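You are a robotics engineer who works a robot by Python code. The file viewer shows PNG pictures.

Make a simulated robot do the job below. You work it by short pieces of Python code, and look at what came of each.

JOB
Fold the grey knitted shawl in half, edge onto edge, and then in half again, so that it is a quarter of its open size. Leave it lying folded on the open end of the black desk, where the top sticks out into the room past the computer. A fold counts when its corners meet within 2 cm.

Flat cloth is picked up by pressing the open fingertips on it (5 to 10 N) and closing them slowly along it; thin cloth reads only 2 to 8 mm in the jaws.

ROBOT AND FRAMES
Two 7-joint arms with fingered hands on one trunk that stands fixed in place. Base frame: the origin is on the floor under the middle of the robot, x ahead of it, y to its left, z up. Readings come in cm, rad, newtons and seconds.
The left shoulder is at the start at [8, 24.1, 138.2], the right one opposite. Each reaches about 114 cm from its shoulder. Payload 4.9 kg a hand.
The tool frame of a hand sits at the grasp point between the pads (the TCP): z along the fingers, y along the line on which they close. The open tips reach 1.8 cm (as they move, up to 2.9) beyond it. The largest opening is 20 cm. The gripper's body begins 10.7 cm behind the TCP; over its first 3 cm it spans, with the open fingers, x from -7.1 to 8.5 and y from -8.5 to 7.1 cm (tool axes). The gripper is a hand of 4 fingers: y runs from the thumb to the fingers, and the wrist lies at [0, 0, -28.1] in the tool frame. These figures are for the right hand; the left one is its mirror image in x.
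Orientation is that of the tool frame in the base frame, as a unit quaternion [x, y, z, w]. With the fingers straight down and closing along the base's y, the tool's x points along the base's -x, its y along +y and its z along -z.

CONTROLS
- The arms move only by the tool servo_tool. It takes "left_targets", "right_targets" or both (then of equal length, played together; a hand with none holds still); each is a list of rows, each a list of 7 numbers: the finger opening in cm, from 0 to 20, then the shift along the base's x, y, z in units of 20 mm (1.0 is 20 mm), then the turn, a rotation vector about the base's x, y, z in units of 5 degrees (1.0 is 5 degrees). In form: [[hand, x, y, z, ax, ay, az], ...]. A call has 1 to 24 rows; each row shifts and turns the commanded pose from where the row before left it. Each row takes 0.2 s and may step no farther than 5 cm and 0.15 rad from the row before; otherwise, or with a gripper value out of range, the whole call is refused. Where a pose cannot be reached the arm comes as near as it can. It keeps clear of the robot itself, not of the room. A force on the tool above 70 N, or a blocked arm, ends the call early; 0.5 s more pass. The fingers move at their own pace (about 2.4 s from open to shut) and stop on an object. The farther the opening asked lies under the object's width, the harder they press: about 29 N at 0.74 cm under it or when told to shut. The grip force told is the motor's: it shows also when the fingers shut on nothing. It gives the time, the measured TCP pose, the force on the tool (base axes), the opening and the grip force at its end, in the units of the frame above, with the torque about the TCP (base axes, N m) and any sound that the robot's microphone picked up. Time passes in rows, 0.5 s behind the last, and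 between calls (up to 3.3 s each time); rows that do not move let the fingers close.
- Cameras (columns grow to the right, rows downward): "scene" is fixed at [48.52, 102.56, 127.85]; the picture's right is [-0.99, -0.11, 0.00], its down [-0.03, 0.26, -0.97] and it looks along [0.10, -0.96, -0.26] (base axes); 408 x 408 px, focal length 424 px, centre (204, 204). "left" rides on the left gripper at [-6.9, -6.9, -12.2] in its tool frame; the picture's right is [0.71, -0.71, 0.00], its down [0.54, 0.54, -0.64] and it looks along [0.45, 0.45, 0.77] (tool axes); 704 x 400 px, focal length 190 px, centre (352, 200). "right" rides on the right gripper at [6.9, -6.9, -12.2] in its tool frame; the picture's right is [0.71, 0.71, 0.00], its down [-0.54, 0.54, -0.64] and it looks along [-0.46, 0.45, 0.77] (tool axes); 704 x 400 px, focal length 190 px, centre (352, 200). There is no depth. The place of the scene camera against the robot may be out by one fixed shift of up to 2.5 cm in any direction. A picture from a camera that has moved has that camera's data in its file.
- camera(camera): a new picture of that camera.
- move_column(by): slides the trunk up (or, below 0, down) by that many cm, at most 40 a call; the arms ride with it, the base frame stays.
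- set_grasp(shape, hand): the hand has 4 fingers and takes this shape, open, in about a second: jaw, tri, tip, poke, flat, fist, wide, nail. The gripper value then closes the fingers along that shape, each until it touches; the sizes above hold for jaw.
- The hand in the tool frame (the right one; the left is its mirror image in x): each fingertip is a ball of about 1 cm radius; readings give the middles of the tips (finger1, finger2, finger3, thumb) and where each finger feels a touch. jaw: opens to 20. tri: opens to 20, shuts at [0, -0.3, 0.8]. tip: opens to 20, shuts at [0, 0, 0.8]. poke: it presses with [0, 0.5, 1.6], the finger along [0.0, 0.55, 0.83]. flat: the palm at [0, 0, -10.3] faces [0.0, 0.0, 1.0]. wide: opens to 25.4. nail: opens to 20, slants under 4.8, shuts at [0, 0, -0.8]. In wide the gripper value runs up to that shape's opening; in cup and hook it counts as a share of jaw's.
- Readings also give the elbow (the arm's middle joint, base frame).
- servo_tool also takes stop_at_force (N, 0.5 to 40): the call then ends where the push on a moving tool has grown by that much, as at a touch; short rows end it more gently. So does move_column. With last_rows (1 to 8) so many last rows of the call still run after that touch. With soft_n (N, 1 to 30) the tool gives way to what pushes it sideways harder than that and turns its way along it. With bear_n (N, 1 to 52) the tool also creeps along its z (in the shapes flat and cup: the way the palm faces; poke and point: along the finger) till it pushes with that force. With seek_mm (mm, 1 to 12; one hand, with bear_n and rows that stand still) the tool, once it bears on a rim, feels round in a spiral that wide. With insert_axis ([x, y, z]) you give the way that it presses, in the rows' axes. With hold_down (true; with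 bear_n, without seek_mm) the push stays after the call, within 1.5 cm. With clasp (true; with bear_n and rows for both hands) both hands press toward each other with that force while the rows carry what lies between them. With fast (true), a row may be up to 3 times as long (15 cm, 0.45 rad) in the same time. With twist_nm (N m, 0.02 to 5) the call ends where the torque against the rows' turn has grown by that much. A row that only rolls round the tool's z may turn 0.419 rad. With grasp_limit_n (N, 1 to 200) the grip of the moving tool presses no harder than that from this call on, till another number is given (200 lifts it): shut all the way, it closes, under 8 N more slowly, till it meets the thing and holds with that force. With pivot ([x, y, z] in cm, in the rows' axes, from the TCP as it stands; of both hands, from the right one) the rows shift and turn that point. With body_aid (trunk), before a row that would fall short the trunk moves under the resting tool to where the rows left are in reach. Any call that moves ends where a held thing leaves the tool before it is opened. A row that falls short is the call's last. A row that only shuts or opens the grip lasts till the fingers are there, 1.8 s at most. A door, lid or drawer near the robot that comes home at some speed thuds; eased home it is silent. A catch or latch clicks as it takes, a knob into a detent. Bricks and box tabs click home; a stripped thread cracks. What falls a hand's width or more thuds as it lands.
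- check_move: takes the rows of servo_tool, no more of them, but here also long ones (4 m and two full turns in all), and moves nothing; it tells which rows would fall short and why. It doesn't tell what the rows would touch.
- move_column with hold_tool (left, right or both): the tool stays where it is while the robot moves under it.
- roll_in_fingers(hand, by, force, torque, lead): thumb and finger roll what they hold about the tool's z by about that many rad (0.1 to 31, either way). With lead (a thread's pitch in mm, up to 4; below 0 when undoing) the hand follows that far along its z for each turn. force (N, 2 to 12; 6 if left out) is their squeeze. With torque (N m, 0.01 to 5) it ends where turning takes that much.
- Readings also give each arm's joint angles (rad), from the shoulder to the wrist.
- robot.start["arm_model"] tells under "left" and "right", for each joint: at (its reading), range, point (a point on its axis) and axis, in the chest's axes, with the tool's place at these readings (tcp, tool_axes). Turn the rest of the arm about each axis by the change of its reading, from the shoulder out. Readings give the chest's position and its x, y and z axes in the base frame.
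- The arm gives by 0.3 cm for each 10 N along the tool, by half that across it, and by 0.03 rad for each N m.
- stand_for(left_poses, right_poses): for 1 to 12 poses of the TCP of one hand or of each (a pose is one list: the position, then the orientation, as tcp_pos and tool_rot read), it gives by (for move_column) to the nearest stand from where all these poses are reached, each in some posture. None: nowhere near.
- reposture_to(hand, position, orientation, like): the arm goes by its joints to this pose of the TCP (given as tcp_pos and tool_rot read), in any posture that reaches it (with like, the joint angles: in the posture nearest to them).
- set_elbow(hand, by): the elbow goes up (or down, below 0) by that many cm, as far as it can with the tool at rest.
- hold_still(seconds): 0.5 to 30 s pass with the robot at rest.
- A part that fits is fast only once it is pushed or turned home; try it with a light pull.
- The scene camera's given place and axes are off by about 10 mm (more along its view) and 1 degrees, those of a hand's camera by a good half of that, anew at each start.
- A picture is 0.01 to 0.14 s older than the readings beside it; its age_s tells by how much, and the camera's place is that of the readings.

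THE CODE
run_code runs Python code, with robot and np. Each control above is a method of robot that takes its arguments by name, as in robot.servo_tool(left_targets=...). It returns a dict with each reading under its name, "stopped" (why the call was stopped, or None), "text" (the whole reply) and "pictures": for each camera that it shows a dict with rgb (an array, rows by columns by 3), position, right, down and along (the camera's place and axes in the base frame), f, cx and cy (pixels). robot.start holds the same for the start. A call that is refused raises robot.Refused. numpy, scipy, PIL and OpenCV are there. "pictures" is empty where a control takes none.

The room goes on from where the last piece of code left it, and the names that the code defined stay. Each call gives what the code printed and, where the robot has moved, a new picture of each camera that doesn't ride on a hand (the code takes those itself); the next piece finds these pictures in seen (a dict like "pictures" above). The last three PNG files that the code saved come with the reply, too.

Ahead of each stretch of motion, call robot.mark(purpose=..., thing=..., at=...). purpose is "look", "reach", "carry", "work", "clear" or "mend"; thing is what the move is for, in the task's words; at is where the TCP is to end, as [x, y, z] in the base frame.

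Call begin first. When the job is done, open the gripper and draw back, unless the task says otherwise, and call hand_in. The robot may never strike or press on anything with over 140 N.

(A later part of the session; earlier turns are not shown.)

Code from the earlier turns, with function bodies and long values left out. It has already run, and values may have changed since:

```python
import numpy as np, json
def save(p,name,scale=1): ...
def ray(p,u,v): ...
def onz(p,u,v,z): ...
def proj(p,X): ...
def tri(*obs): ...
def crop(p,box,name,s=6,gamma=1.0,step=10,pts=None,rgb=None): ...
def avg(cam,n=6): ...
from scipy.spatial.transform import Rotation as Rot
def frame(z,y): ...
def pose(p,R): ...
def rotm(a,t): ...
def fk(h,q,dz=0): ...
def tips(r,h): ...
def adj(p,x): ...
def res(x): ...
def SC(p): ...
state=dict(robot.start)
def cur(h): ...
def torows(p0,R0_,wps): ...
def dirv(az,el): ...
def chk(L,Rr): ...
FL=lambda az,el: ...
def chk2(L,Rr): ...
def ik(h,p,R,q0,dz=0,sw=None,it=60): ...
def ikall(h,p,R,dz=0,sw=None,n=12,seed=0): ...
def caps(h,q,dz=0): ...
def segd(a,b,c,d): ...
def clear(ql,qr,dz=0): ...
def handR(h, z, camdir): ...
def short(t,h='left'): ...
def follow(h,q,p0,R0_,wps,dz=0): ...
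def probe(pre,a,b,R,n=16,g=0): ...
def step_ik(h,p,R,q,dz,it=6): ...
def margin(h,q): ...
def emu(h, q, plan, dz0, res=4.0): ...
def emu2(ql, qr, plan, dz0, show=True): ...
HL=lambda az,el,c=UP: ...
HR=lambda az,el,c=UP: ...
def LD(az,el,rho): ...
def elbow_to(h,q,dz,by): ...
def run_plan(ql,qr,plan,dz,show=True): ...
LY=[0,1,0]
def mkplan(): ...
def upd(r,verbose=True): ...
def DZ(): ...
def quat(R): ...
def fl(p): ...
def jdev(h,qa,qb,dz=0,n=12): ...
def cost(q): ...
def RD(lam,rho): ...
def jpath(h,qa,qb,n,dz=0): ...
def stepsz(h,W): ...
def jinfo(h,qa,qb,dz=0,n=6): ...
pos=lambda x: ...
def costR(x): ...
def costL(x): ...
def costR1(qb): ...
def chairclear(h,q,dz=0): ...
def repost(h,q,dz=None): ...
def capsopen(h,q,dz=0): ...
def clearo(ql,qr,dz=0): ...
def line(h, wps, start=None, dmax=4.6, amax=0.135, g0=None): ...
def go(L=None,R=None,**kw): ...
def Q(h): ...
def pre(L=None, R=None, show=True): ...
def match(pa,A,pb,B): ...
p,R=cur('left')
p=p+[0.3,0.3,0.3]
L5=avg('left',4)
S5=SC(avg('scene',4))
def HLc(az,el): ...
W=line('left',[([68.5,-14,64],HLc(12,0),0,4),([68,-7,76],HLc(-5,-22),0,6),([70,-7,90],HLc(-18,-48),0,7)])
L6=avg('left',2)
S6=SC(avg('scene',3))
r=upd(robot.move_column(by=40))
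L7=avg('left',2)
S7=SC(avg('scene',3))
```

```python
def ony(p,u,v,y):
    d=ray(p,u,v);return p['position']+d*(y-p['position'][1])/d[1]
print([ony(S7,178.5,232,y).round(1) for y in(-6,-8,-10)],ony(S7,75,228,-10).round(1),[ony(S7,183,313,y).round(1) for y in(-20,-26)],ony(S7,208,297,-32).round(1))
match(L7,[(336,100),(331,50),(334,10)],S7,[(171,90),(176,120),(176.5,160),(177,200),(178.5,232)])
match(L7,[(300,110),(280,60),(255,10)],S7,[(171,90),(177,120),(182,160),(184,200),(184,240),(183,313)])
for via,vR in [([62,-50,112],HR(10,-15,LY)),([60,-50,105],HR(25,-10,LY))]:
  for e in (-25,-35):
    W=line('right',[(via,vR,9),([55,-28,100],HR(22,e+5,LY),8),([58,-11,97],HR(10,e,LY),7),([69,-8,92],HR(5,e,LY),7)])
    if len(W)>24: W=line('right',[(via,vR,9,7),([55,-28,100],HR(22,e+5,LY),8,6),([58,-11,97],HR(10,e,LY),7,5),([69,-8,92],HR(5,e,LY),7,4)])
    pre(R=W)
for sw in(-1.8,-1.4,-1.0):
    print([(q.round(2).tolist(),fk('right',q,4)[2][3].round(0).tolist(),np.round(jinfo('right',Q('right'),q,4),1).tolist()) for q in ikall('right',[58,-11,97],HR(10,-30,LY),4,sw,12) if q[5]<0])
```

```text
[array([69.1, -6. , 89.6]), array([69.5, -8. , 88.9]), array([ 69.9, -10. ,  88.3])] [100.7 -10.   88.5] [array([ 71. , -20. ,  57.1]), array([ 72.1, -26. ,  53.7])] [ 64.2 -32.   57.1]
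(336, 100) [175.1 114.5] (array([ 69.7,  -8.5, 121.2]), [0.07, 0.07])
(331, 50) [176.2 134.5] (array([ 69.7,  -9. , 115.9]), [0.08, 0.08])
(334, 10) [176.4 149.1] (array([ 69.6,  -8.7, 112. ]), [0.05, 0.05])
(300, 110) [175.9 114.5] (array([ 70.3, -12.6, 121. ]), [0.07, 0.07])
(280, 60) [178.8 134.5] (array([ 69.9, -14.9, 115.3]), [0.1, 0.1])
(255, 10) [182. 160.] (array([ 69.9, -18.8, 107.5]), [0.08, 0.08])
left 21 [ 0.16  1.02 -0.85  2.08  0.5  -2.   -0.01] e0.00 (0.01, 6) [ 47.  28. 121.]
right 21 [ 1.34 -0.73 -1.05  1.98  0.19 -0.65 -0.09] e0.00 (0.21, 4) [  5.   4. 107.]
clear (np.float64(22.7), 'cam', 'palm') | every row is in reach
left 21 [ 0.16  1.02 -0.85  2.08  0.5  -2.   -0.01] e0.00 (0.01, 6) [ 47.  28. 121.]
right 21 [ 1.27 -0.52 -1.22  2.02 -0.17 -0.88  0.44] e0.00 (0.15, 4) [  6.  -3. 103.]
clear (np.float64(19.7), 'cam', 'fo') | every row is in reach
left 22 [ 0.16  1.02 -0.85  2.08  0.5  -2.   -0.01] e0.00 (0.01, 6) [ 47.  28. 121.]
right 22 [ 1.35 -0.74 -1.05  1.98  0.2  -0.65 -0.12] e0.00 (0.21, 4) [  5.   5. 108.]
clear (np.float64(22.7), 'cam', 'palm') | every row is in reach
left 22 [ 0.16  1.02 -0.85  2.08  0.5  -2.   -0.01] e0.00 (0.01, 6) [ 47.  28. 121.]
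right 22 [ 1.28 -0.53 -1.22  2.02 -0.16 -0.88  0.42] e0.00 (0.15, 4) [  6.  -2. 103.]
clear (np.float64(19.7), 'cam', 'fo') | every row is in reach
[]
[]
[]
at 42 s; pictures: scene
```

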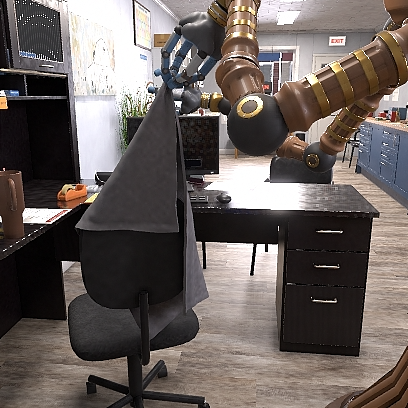

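```python
pl_,Rl_=cur('left')
def tail(Rc,pc):
  return [('col',pl_+[0,0,30],Rl_,pc+[0,0,30],Rc,34),
('sw0',[82,-10,158],HLc(-35,-40),[70,-24,124],HR(15,-35,[0,1,-0.3]),34),
('sw1',[80,-22,158],handR('left',[0.55,-0.7,-0.45],[-1,0,0]),[74,-52,134],handR('right',[0.75,-0.1,-0.65],[-0.3,0.7,-0.6]),34),
('sw2',[70,-40,165],LD(-58,-20,60),[72,-78,158],RD(20,45),34),
('go',[50,-65,166],LD(-74,-18,45),[52,-104,166],RD(30,30),34),
('elbow',14,25)]
for az,e in((8,-32),(15,-40)):
    Rc=HR(az,e,LY);pc=np.array([71.5,-8.6,91.5])
    pl3=[('via',pl_,Rl_,[66,-52,110],HR(15,-22,LY),4),('via2',pl_,Rl_,[59,-30,100],HR(25,e,LY),4),('preC',pl_,Rl_,[61,-11,96],Rc,4),('C',pl_,Rl_,pc,Rc,4)]+tail(Rc,pc)
    run_plan(Q('left'),Q('right'),pl3,4)
```

```text
via     L [ 0.2  1.  -0.9  2.1  0.5 -2.   0. ] e0.7 (0.03, 6) [ 48.  28. 122.] | R [ 1.2  0.2 -0.4  2.   1.  -1.4  0.1] e0.0 (0.53, 4) [ 14. -35.  99.] 33.2 ('sh', 'sh')
via2    L [ 0.2  1.  -0.9  2.1  0.5 -2.   0. ] e0.0 (0.03, 6) [ 48.  28. 122.] | R [ 1.1 -0.2 -0.5  2.3  0.7 -1.5  0.2] e0.0 (0.28, 4) [  7. -18.  98.] 29.1 ('palm', 'cam')
preC    L [ 0.2  1.  -0.9  2.1  0.5 -2.   0. ] e0.0 (0.03, 6) [ 48.  28. 122.] | R [ 1.  -0.6 -0.9  2.3  0.  -0.9  0.3] e0.0 (0.23, 4) [ -2.  -4. 103.] 21.3 ('cam', 'palm')
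C       L [ 0.2  1.  -0.9  2.1  0.5 -2.   0. ] e0.0 (0.03, 6) [ 48.  28. 122.] | R [ 1.3 -0.4 -1.3  2.  -0.1 -0.8  0.5] e0.0 (0.4, 4) [  7.  -8. 100.] 21.3 ('cam', 'fo')
col     L [ 0.2  1.  -0.9  2.1  0.5 -2.   0. ] e0.0 (0.03, 6) [ 48.  28. 152.] | R [ 1.3 -0.4 -1.3  2.  -0.1 -0.8  0.5] e0.0 (0.6, 1) [  7.  -8. 130.] 21.3 ('cam', 'fo')
sw0     L [ 0.2  1.  -0.9  1.8  0.6 -1.5 -0.4] e0.0 (0.16, 6) [ 47.  31. 151.] | R [ 1.2 -0.1 -1.   2.1  0.4 -1.1  0.1] e0.0 (0.5, 4) [ 10. -19. 127.] 22.0 ('fing', 'palm')
sw1     L [-0.   0.8 -0.6  1.7  0.6 -1.3  0.4] e0.0 (0.54, 6) [ 43.  21. 144.] | R [ 1.2  0.4 -0.9  2.   0.4 -1.3 -0.1] e0.0 (0.5, 4) [ 17. -42. 132.] 24.4 ('fing', 'palm')
sw2     L [-0.4  0.9 -0.4  1.7  0.4 -1.2  1.2] e0.1 (0.75, 6) [ 40.   8. 146.] | R [ 1.3  1.1 -0.9  1.7  0.7 -1.4 -0.8] e0.0 (0.52, 1) [ 20. -63. 153.] 22.4 ('fing', 'palm')
go      L [-0.8  1.  -0.4  1.3  0.4 -1.   1.6] e0.0 (0.8, 6) [ 34.  -6. 151.] | R [ 1.5  1.3 -0.8  1.2  0.8 -1.5 -1.3] e0.0 (0.33, 1) [ 12. -68. 165.] 18.1 ('cam', 'fo')
elbow [-0.5  1.4 -1.3  1.3  0.6 -0.7  2.2] [ 46.   1. 166.] [ 1.7  2.  -1.9  1.2  1.8 -0.8 -1.1] [  7. -65. 190.]
via     L [ 0.2  1.  -0.9  2.1  0.5 -2.   0. ] e0.7 (0.03, 6) [ 48.  28. 122.] | R [ 1.2  0.2 -0.4  2.   1.  -1.4  0.1] e0.0 (0.53, 4) [ 14. -35.  99.] 33.2 ('sh', 'sh')
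via2    L [ 0.2  1.  -0.9  2.1  0.5 -2.   0. ] e0.0 (0.03, 6) [ 48.  28. 122.] | R [ 1.1 -0.1 -0.6  2.3  0.6 -1.6  0.3] e0.0 (0.26, 4) [  9. -21.  97.] 27.0 ('palm', 'cam')
preC    L [ 0.2  1.  -0.9  2.1  0.5 -2.   0. ] e0.0 (0.03, 6) [ 48.  28. 122.] | R [ 0.9 -0.4 -0.9  2.3  0.  -1.2  0.6] e0.0 (0.22, 4) [  2. -12.  99.] 20.1 ('cam', 'palm')
C       L [ 0.2  1.  -0.9  2.1  0.5 -2.   0. ] e0.0 (0.03, 6) [ 48.  28. 122.] | R [ 1.   0.  -1.2  2.   0.  -1.1  0.9] e0.0 (0.38, 4) [ 12. -23.  97.] 18.7 ('cam', 'fo')
col     L [ 0.2  1.  -0.9  2.1  0.5 -2.   0. ] e0.0 (0.03, 6) [ 48.  28. 152.] | R [ 1.   0.  -1.2  2.   0.  -1.1  0.9] e0.0 (0.6, 4) [ 12. -23. 127.] 18.8 ('cam', 'fo')
sw0     L [ 0.2  1.  -0.9  1.8  0.6 -1.5 -0.4] e0.0 (0.16, 6) [ 47.  31. 151.] | R [ 1.1 -0.1 -0.9  2.1  0.4 -1.1  0.2] e0.0 (0.5, 4) [ 10. -20. 127.] 20.8 ('fing', 'palm')
sw1     L [-0.   0.8 -0.6  1.7  0.6 -1.3  0.4] e0.0 (0.54, 6) [ 43.  21. 144.] | R [ 1.2  0.4 -0.8  2.   0.4 -1.3 -0.1] e0.0 (0.5, 4) [ 18. -41. 132.] 24.4 ('fing', 'palm')
sw2     L [-0.4  0.9 -0.4  1.7  0.4 -1.2  1.2] e0.1 (0.75, 6) [ 40.   8. 146.] | R [ 1.3  1.  -0.8  1.7  0.7 -1.5 -0.8] e0.0 (0.51, 6) [ 21. -62. 151.] 22.4 ('fing', 'palm')
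go      L [-0.8  1.  -0.4  1.3  0.4 -1.   1.6] e0.0 (0.8, 6) [ 34.  -6. 151.] | R [ 1.5  1.3 -0.7  1.2  0.8 -1.5 -1.3] e0.0 (0.35, 1) [ 13. -68. 164.] 17.7 ('cam', 'fo')
elbow [-0.5  1.4 -1.3  1.3  0.6 -0.7  2.2] [ 46.   1. 166.] [ 1.7  2.  -1.8  1.2  1.8 -0.8 -1.1] [  6. -66. 189.]
at 42 s; pictures: none, as the robot has not moved
```

```python
Rc=HR(12,-38,LY)
W=line('right',[([67,-52,111],HR(14,-20,LY),9,8),([60,-31,101],HR(22,-36,LY),8,6),([60,-17,97],HR(16,-38,LY),8,4),([62,-10,95.5],Rc,8,3)])
print(stepsz('right',W));pre(R=W)
robot.mark(purpose='reach',thing='far back corner of the grey knitted shawl',at=[71.5,-8.6,91.5])
r=go(R=W)
L8=avg('left',2);S8=SC(avg('scene',3));R8=avg('right',3)
save(R8,'b.png',2);crop(S8,(120,150,280,270),'c.png',7,0.7)
```

```text
[4.048 0.125]
left 21 [ 0.16  1.02 -0.85  2.08  0.5  -2.   -0.01] e0.00 (0.01, 6) [ 47.  28. 121.]
right 21 [ 0.91 -0.41 -0.94  2.25 -0.03 -1.12  0.54] e0.00 (0.22, 4) [  1. -10. 100.]
clear (np.float64(20.0), 'cam', 'wr') | every row is in reach
t 47.5 stopped None dz 4.0
  left [69.94, -6.7, 130.01] q [ 0.16  1.02 -0.85  2.08  0.5  -2.   -0.01] el [47.44, 27.33, 121.25] w 1.79 gf 14.8 F [0.4, 0.1, -1.9]
  right [61.88, -9.85, 95.5] q [ 0.87 -0.41 -0.92  2.26 -0.05 -1.12  0.56] el [0.59, -10.19, 100.04] w 7.95 gf 0.1 F [-0.1, 0.0, -0.2]
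   ["right joints allow a turn about the tool's z of: [3.491, -4.014]"]
at 48 s; pictures: scene, b.png, c.png
```

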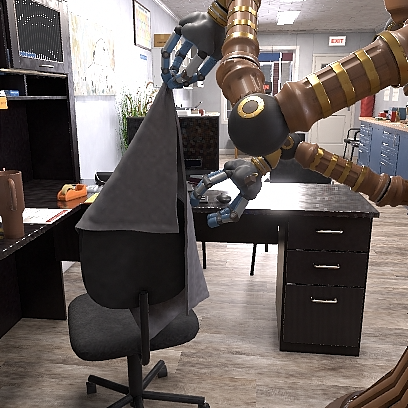

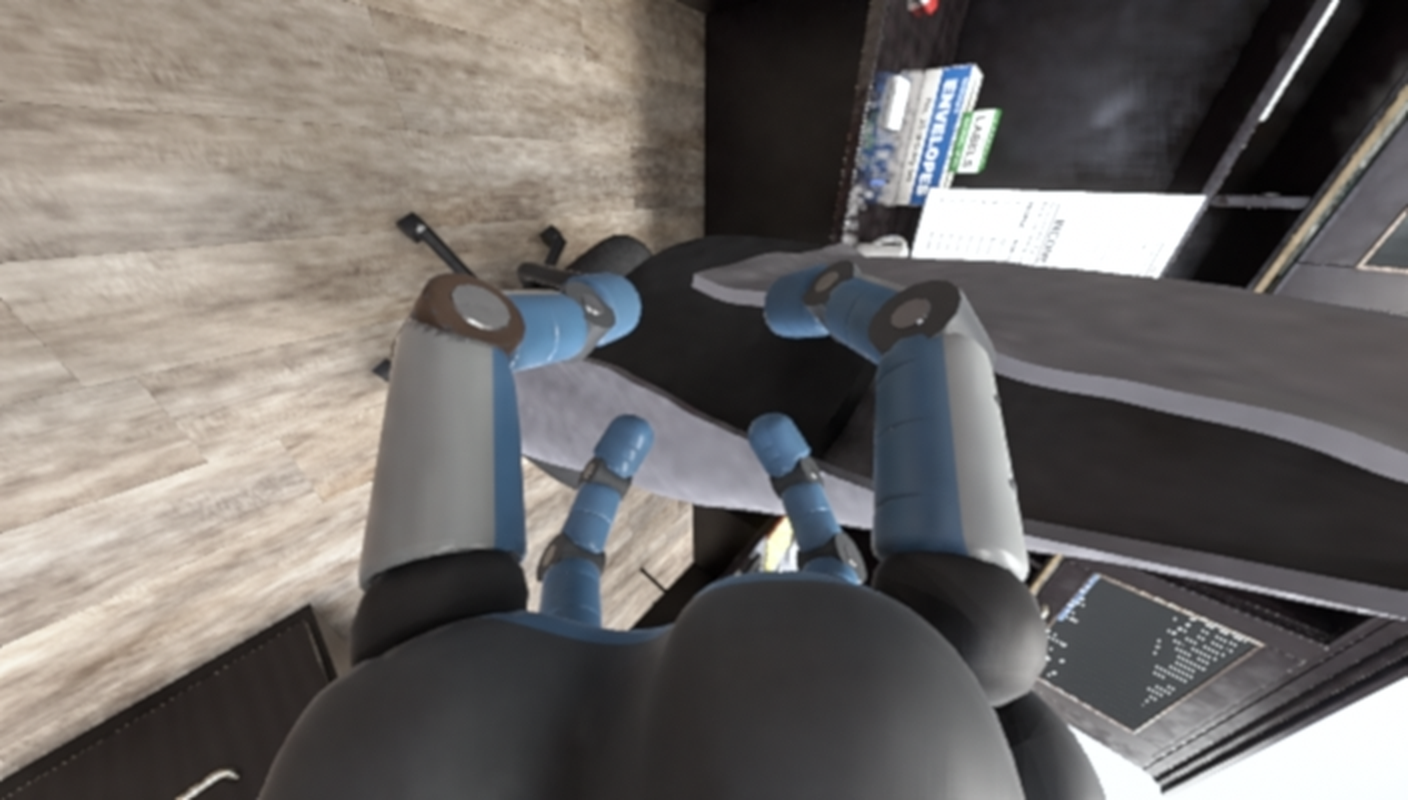

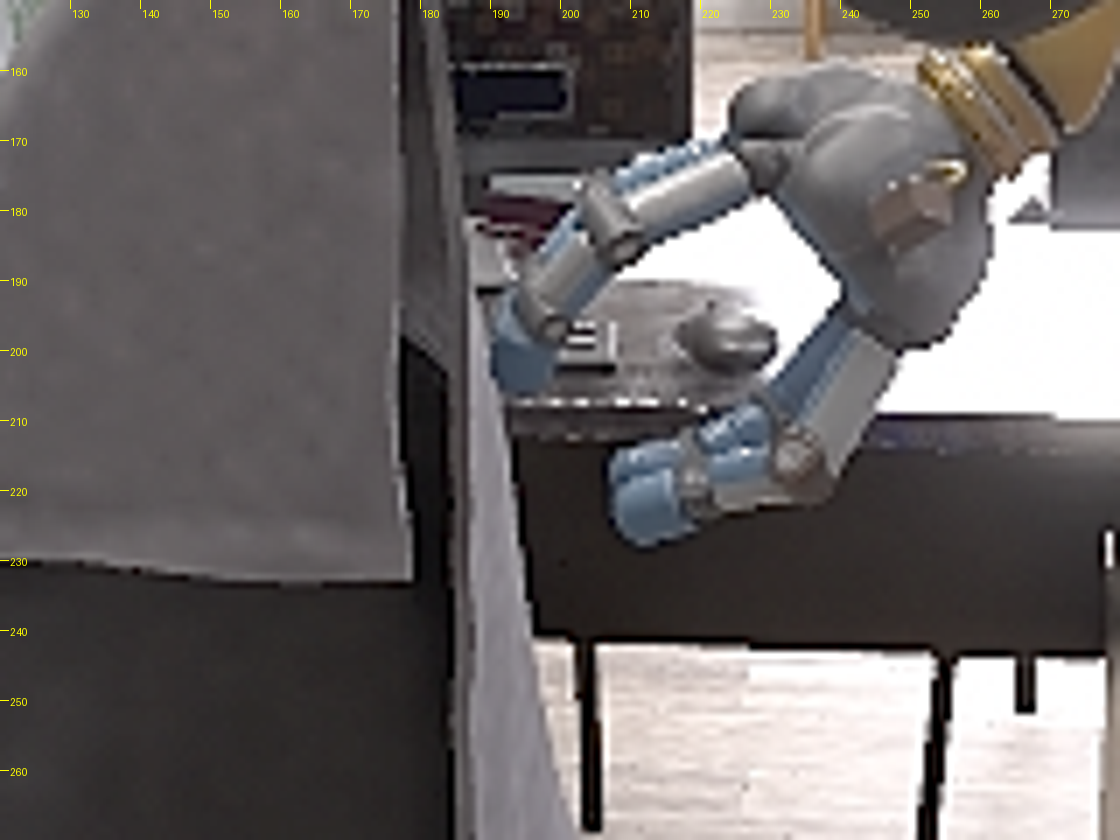

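```python
crop(R8,(310,100,450,190),'a.png',8,0.7)
print(tri((S8,179,233),(R8,347,141.5)))
match(R8,[(360,147),(380,151),(500,181),(560,194),(660,215)],S8,[(179,233),(178,220),(176.5,200),(177,170),(176.3,140)])
match(R8,[(355,135),(370,131)],S8,[(179,233),(160,233),(140,231.5),(120,230),(80,229)])
print(proj(S8,tips(state,'right')).round(1),proj(R8,tips(state,'right')).round(1))
```

```text
(array([69.3, -8. , 88.6]), [0.01, 0.01])
(360, 147) [178.5 225.9] (array([69.5, -8.4, 90.6]), [0.05, 0.05])
(380, 151) [177.7 216.4] (array([69.6, -8.4, 93.3]), [0.09, 0.09])
(500, 181) [176.9 175.5] (array([ 69.7,  -8.8, 104.7]), [0.16, 0.16])
(560, 194) [176.9 164.5] (array([ 69.6,  -8.7, 108. ]), [0.09, 0.09])
(660, 215) [176.5 148.2] (array([ 69.6,  -8.6, 112.3]), [0.01, 0.01])
(355, 135) [173.8 233. ] (array([70.7, -7.4, 88.8]), [0.0, 0.0])
(370, 131) [161.7 233. ] (array([74.2, -7.5, 88.7]), [0.03, 0.03])
[[196.1 202.3]
 [196.1 198.6]
 [211.6 217.4]
 [212.  222.2]] [[400.5 151.3]
 [389.3 217.6]
 [316.4 218.5]
 [305.7 150.4]]
at 48 s; pictures: a.png
```

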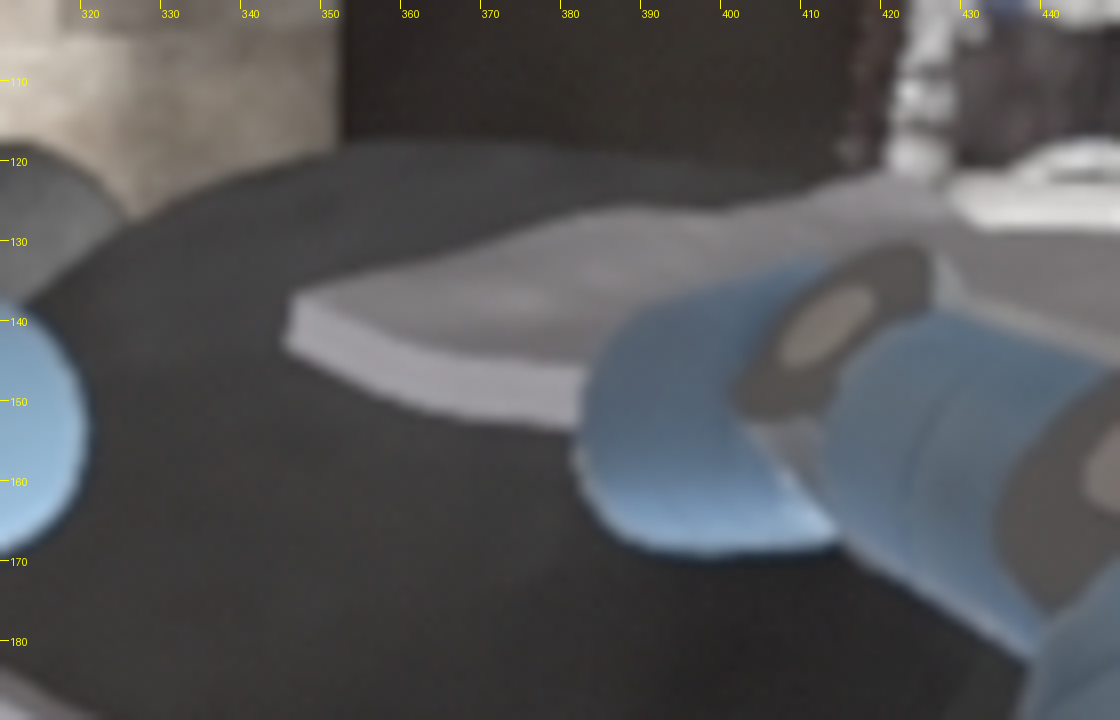

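```python
Rc=HR(8,-37,LY)
W=line('right',[([66.3,-8.8,93.2],Rc,6,3),([71.6,-8.15,91.25],Rc,5,4),([71.6,-8.15,91.25],Rc,2.5,2),([71.6,-8.15,91.25],Rc,0,5)])
pre(R=W)
r=go(R=W,grasp_limit_n=15);print(r['right_fingertips'])
L9=avg('left',2);S9=SC(avg('scene',3));R9=avg('right',3)
crop(R9,(252,100,452,300),'b.png',5,0.7);crop(S9,(120,150,280,270),'c.png',7,0.7)
```

```text
left 14 [ 0.16  1.02 -0.85  2.08  0.5  -2.   -0.01] e0.00 (0.01, 6) [ 47.  27. 121.]
right 14 [ 1.08 -0.09 -1.31  1.95 -0.15 -1.01  0.94] e0.01 (0.36, 4) [ 10. -20.  97.]
clear (np.float64(19.1), 'cam', 'fo') | every row is in reach
t 52.0 stopped None dz 4.0
  left [69.94, -6.73, 129.98] q [ 0.16  1.02 -0.85  2.08  0.5  -2.   -0.01] el [47.44, 27.33, 121.25] w 1.79 gf 14.6 F [1.1, 0.2, -1.7]
  right [71.68, -8.28, 91.37] q [ 1.1  -0.12 -1.31  1.97 -0.14 -1.    0.9 ] el [9.67, -18.4, 97.53] w 0.02 gf 12.1 F [0.4, -0.2, 0.9]
   ["right joints allow a turn about the tool's z of: [3.491, -4.014]"]
[[1.2, -0.24, 1.25], [-0.21, 1.22, 1.43], [-1.5, 0.33, 1.05], [-0.02, -1.28, 1.04]]
at 52 s; pictures: scene, b.png, c.png
```

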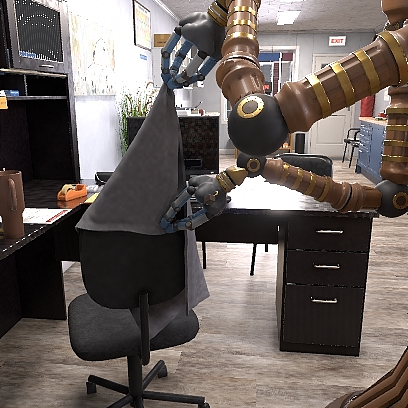

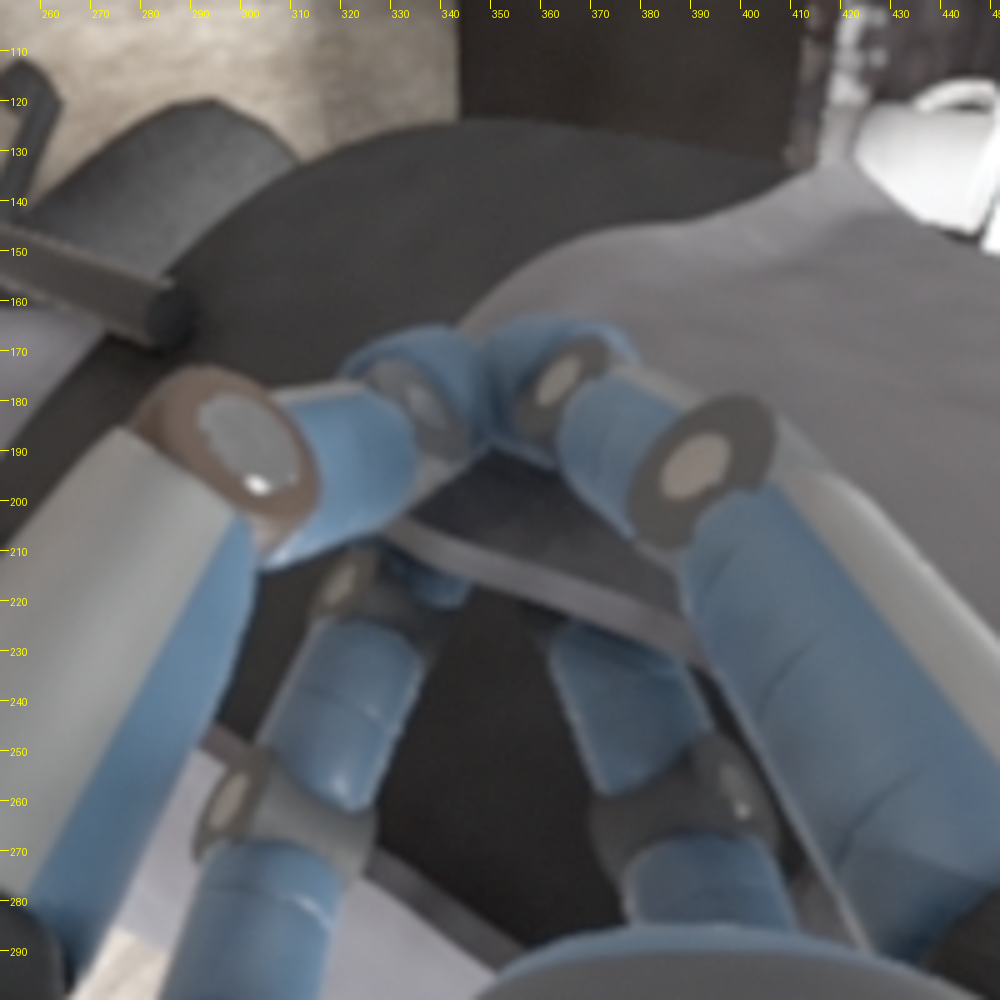

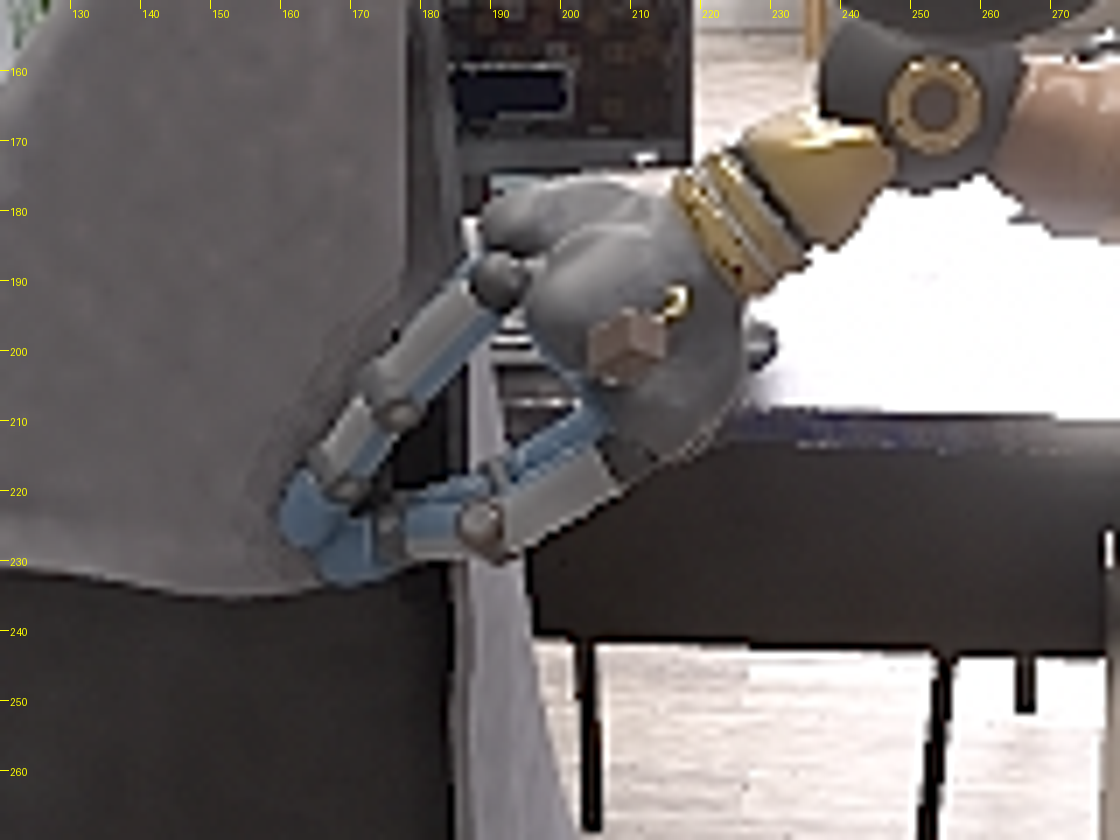

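```python
robot.mark(purpose='carry',thing='grey knitted shawl',at=fl(cur('right')[0]+[0,0,32]))
r=upd(robot.move_column(by=32));print(r['right_fingertips'],r['left_fingertips'])
L10=avg('left',2);S10=SC(avg('scene',3));R10=avg('right',2)
save(R10,'b.png',2);crop(S10,(40,0,300,340),'c.png',3,0.7)
```

```text
t 56.5 stopped None dz 36.0
  left [69.95, -6.74, 161.99] q [ 0.16  1.02 -0.85  2.08  0.5  -2.   -0.01] el [47.83, 27.47, 152.82] w 1.79 gf 14.5 F [-0.4, -0.5, -2.1]
  right [71.78, -8.2, 123.38] q [ 1.11 -0.13 -1.31  1.97 -0.14 -1.    0.89] el [9.43, -18.29, 129.54] w 0.02 gf 15.0 F [-0.2, -0.8, 0.4]
[[0.92, -0.2, 1.03], [-0.22, 1.48, 1.16], [-1.33, 0.58, 0.99], [-0.02, -0.92, 0.83]] [[-1.21, 0.19, 0.49], [-0.22, 1.21, 0.46], [1.0, -0.38, 0.44], [0.09, -1.35, 0.47]]
at 57 s; pictures: scene, b.png, c.png
```

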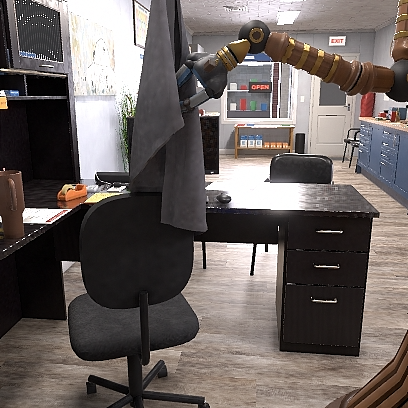

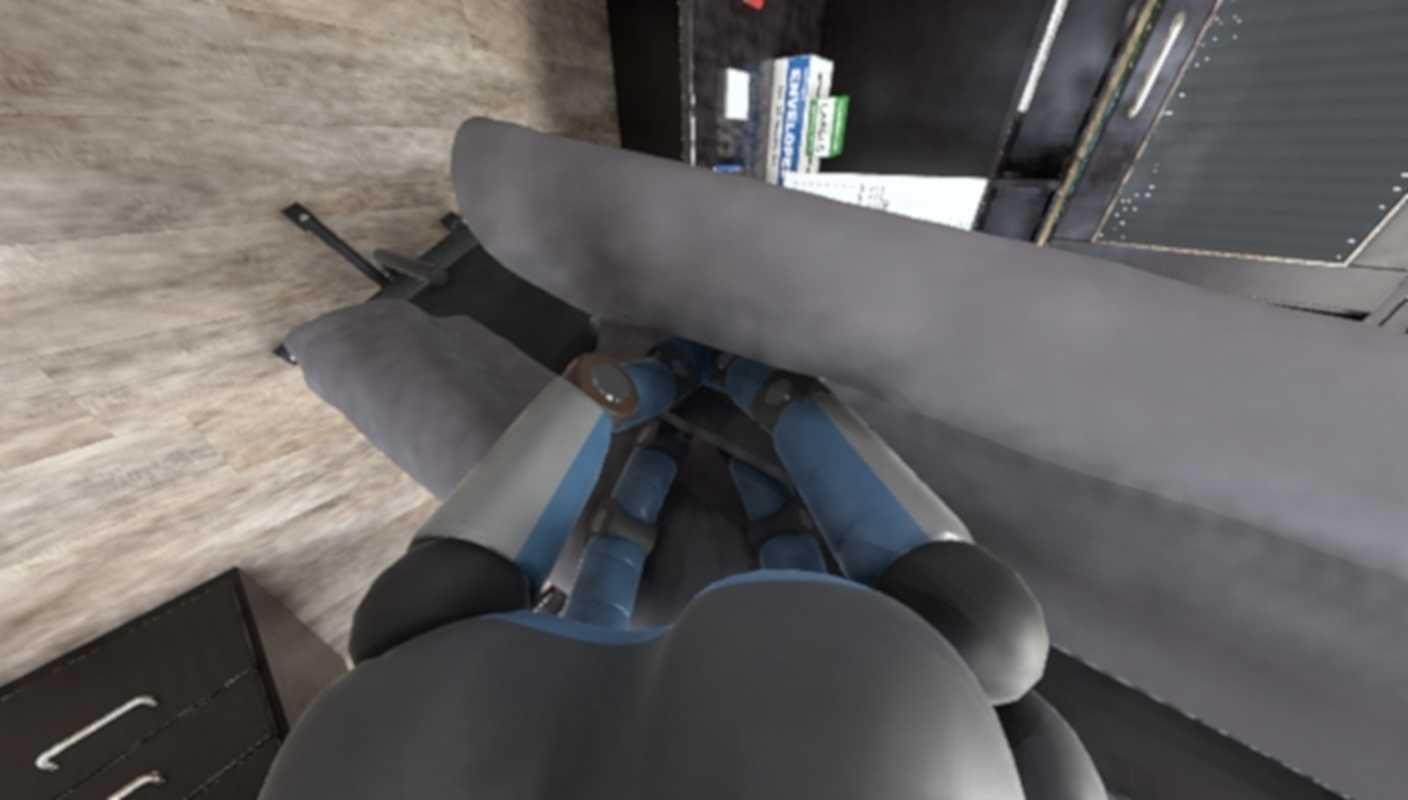

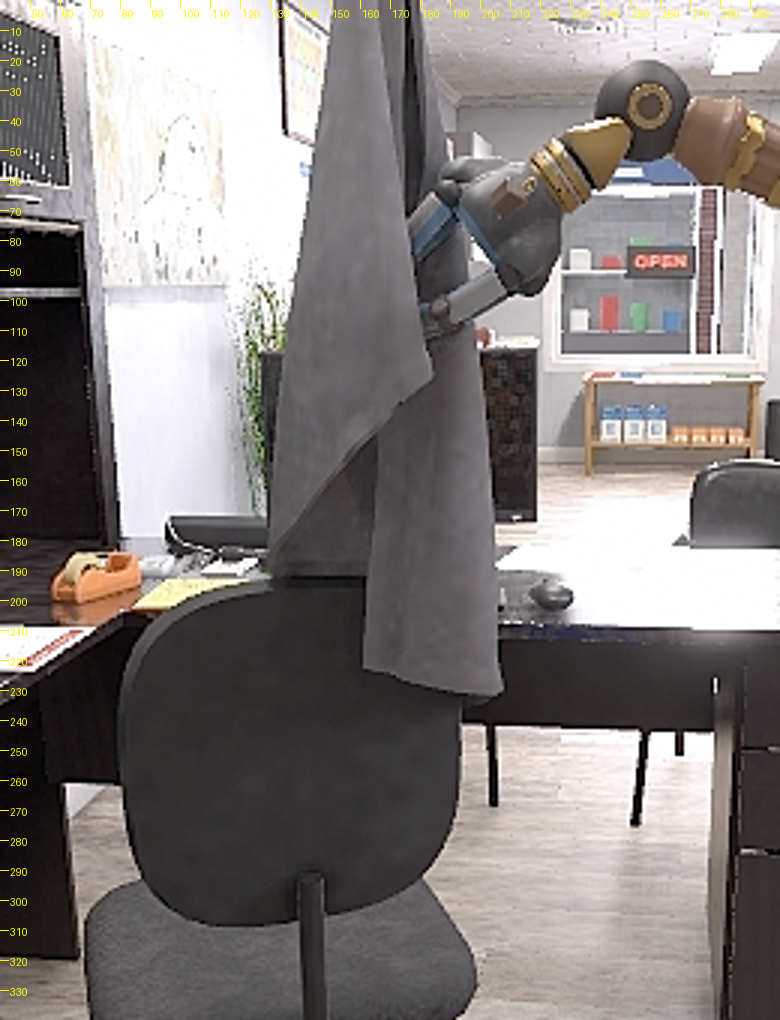

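```python
from scipy.spatial.transform import Slerp
from scipy.interpolate import PchipInterpolator
def pair(keys,d=38.6,nmin=1):
    # keys: (left pos, direction left->right, Rl, Rr, rows); starts at the present poses
    a,Ra=cur('left');b,Rb=cur('right');d0=np.linalg.norm(b-a)
    t=np.r_[0,np.cumsum([k[4] for k in keys])]
    Pp=PchipInterpolator(t,[a]+[k[0] for k in keys]);U=PchipInterpolator(t,[(b-a)/d0]+[np.array(k[1])/np.linalg.norm(k[1]) for k in keys])
    SL=Slerp(t,Rot.from_matrix([Ra]+[k[2] for k in keys]));SR=Slerp(t,Rot.from_matrix([Rb]+[k[3] for k in keys]))
    L=[];Rr=[]
    for i in range(1,t[-1]+1):
        u=U(i);u/=np.linalg.norm(u);p=Pp(i);dd=d0+(d-d0)*min(1,i/4)
        L.append((p,SL(i).as_matrix(),0));Rr.append((p+dd*u,SR(i).as_matrix(),0))
    return L,Rr
WL,WR=pair([([83,-7,166],[-16,-5,-35],HLc(-28,-45),HR(14,-35,[0,1,-0.1]),6),
 ([82,-16,168],[-17,-25,-24],handR('left',[0.5,-0.68,-0.5],[-1,0,0]),handR('right',[0.78,-0.05,-0.62],[-0.3,0.7,-0.5]),8),
 ([73,-34,166],[-6,-38,-5],LD(-58,-22,55),RD(20,42),10)],d=38.3)
print(stepsz('left',WL),stepsz('right',WR));pre(WL,WR)
```

```text
[3.27  0.128] [4.887 0.097]
left 24 [-0.39  0.82 -0.31  1.71  0.48 -1.29  1.2 ] e0.05 (0.09, 6) [ 40.   9. 146.]
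right 24 [ 1.32  0.97 -0.77  1.91  0.63 -1.7  -0.77] e0.05 (0.2, 4) [ 20. -61. 151.]
clear (np.float64(20.6), 'cam', 'fo') | every row is in reach
at 60 s; pictures: scene
```

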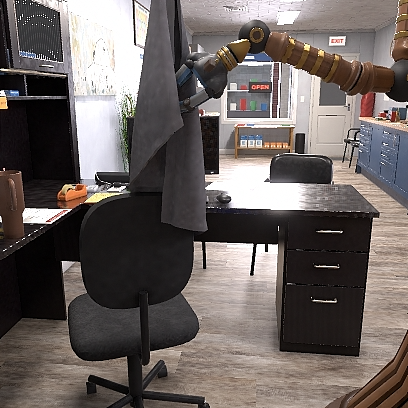

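```python
robot.mark(purpose='carry',thing='grey knitted shawl',at=fl(WR[-1][0]))
r=go(WL,WR);print(r['right_fingertips'],r['left_fingertips'])
L11=avg('left',2);S11=SC(avg('scene',3));R11=avg('right',2)
save(L11,'a.png',2);save(R11,'b.png',2);crop(S11,(40,0,300,340),'c.png',3,0.7)
```

```text
t 66.1 stopped None dz 36.1
  left [72.75, -34.36, 166.01] q [-0.38  0.81 -0.32  1.74  0.48 -1.3   1.21] el [39.88, 9.7, 146.06] w 1.76 gf 15.3 F [-0.3, 0.1, 0.2]
  right [66.9, -71.52, 161.25] q [ 1.31  0.95 -0.74  1.94  0.62 -1.73 -0.78] el [20.72, -60.22, 150.69] w 0.02 gf 15.2 F [-0.2, 0.5, -0.6]
   ["left joints allow a turn about the tool's z of: [6.283, -2.793]", "right joints allow a turn about the tool's z of: [5.236, -2.967]"]
[[0.87, -0.12, 1.09], [-0.33, 1.27, 0.96], [-1.33, 0.48, 1.08], [-0.02, -0.92, 0.83]] [[-1.21, 0.19, 0.49], [-0.33, 1.12, 0.39], [1.0, -0.38, 0.44], [-0.05, -1.29, 0.5]]
at 66 s; pictures: scene, a.png, b.png, c.png
```

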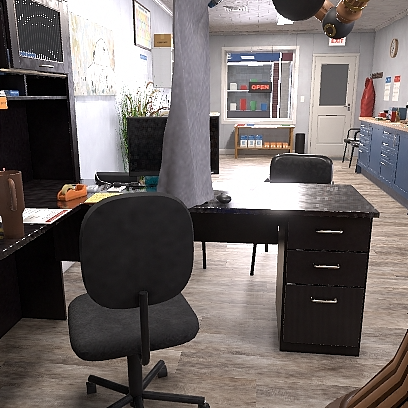

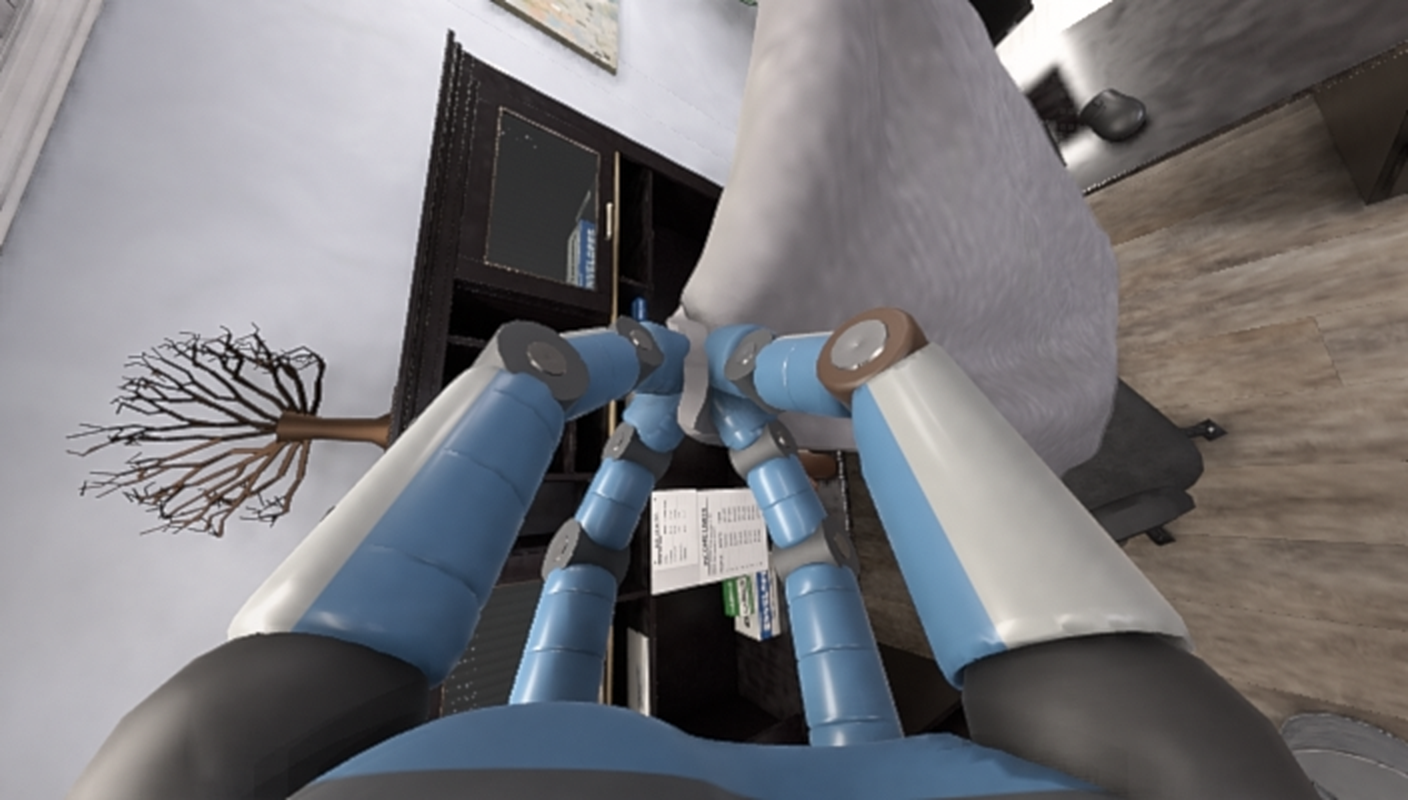

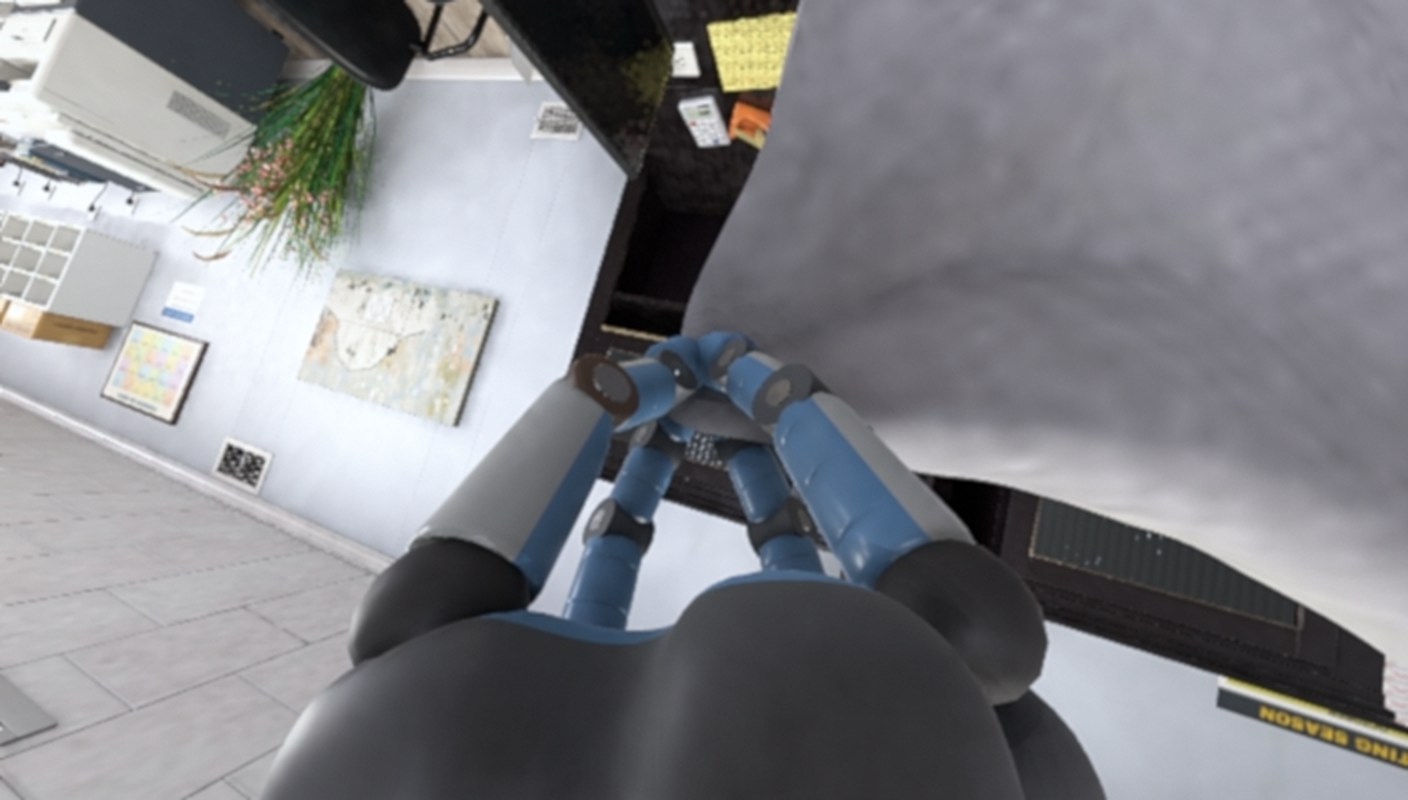

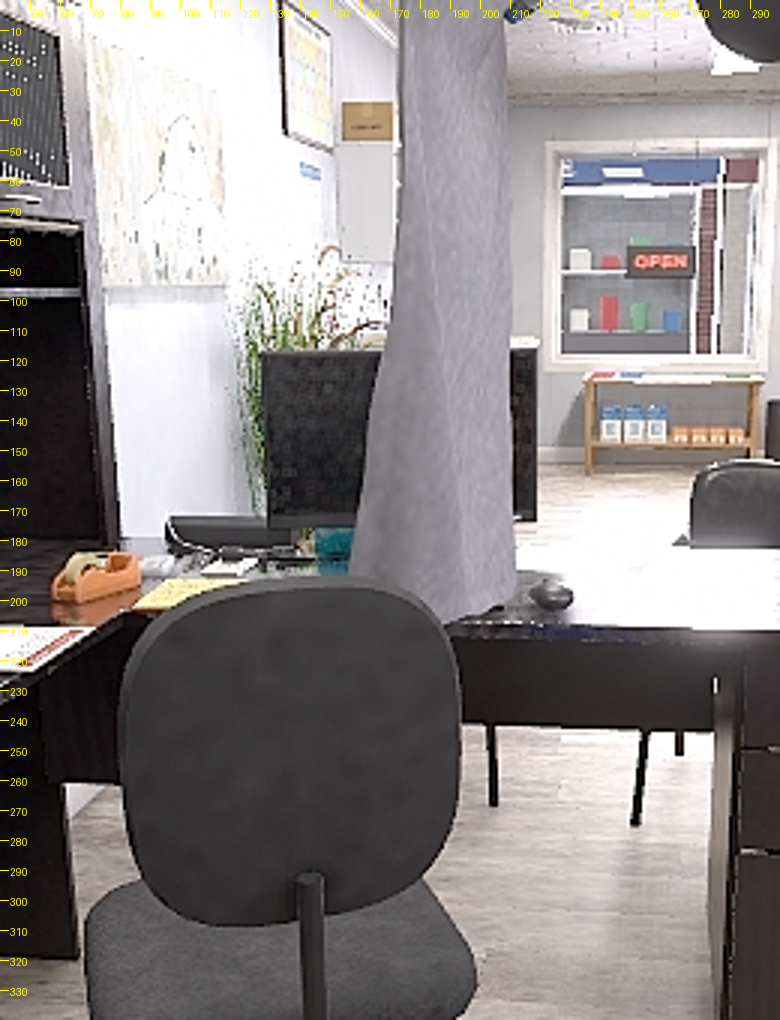

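```python
crop(L11,(480,0,704,140),'a.png',6,0.6);crop(S11,(150,170,280,225),'b.png',9,0.7)
print([ony(S11,211,198,y).round(1) for y in(-70,-75,-80)])
```

```text
[array([ 67.1, -70. ,  83.6]), array([ 67.6, -75. ,  82.4]), array([ 68.2, -80. ,  81.1])]
at 66 s; pictures: a.png, b.png
```

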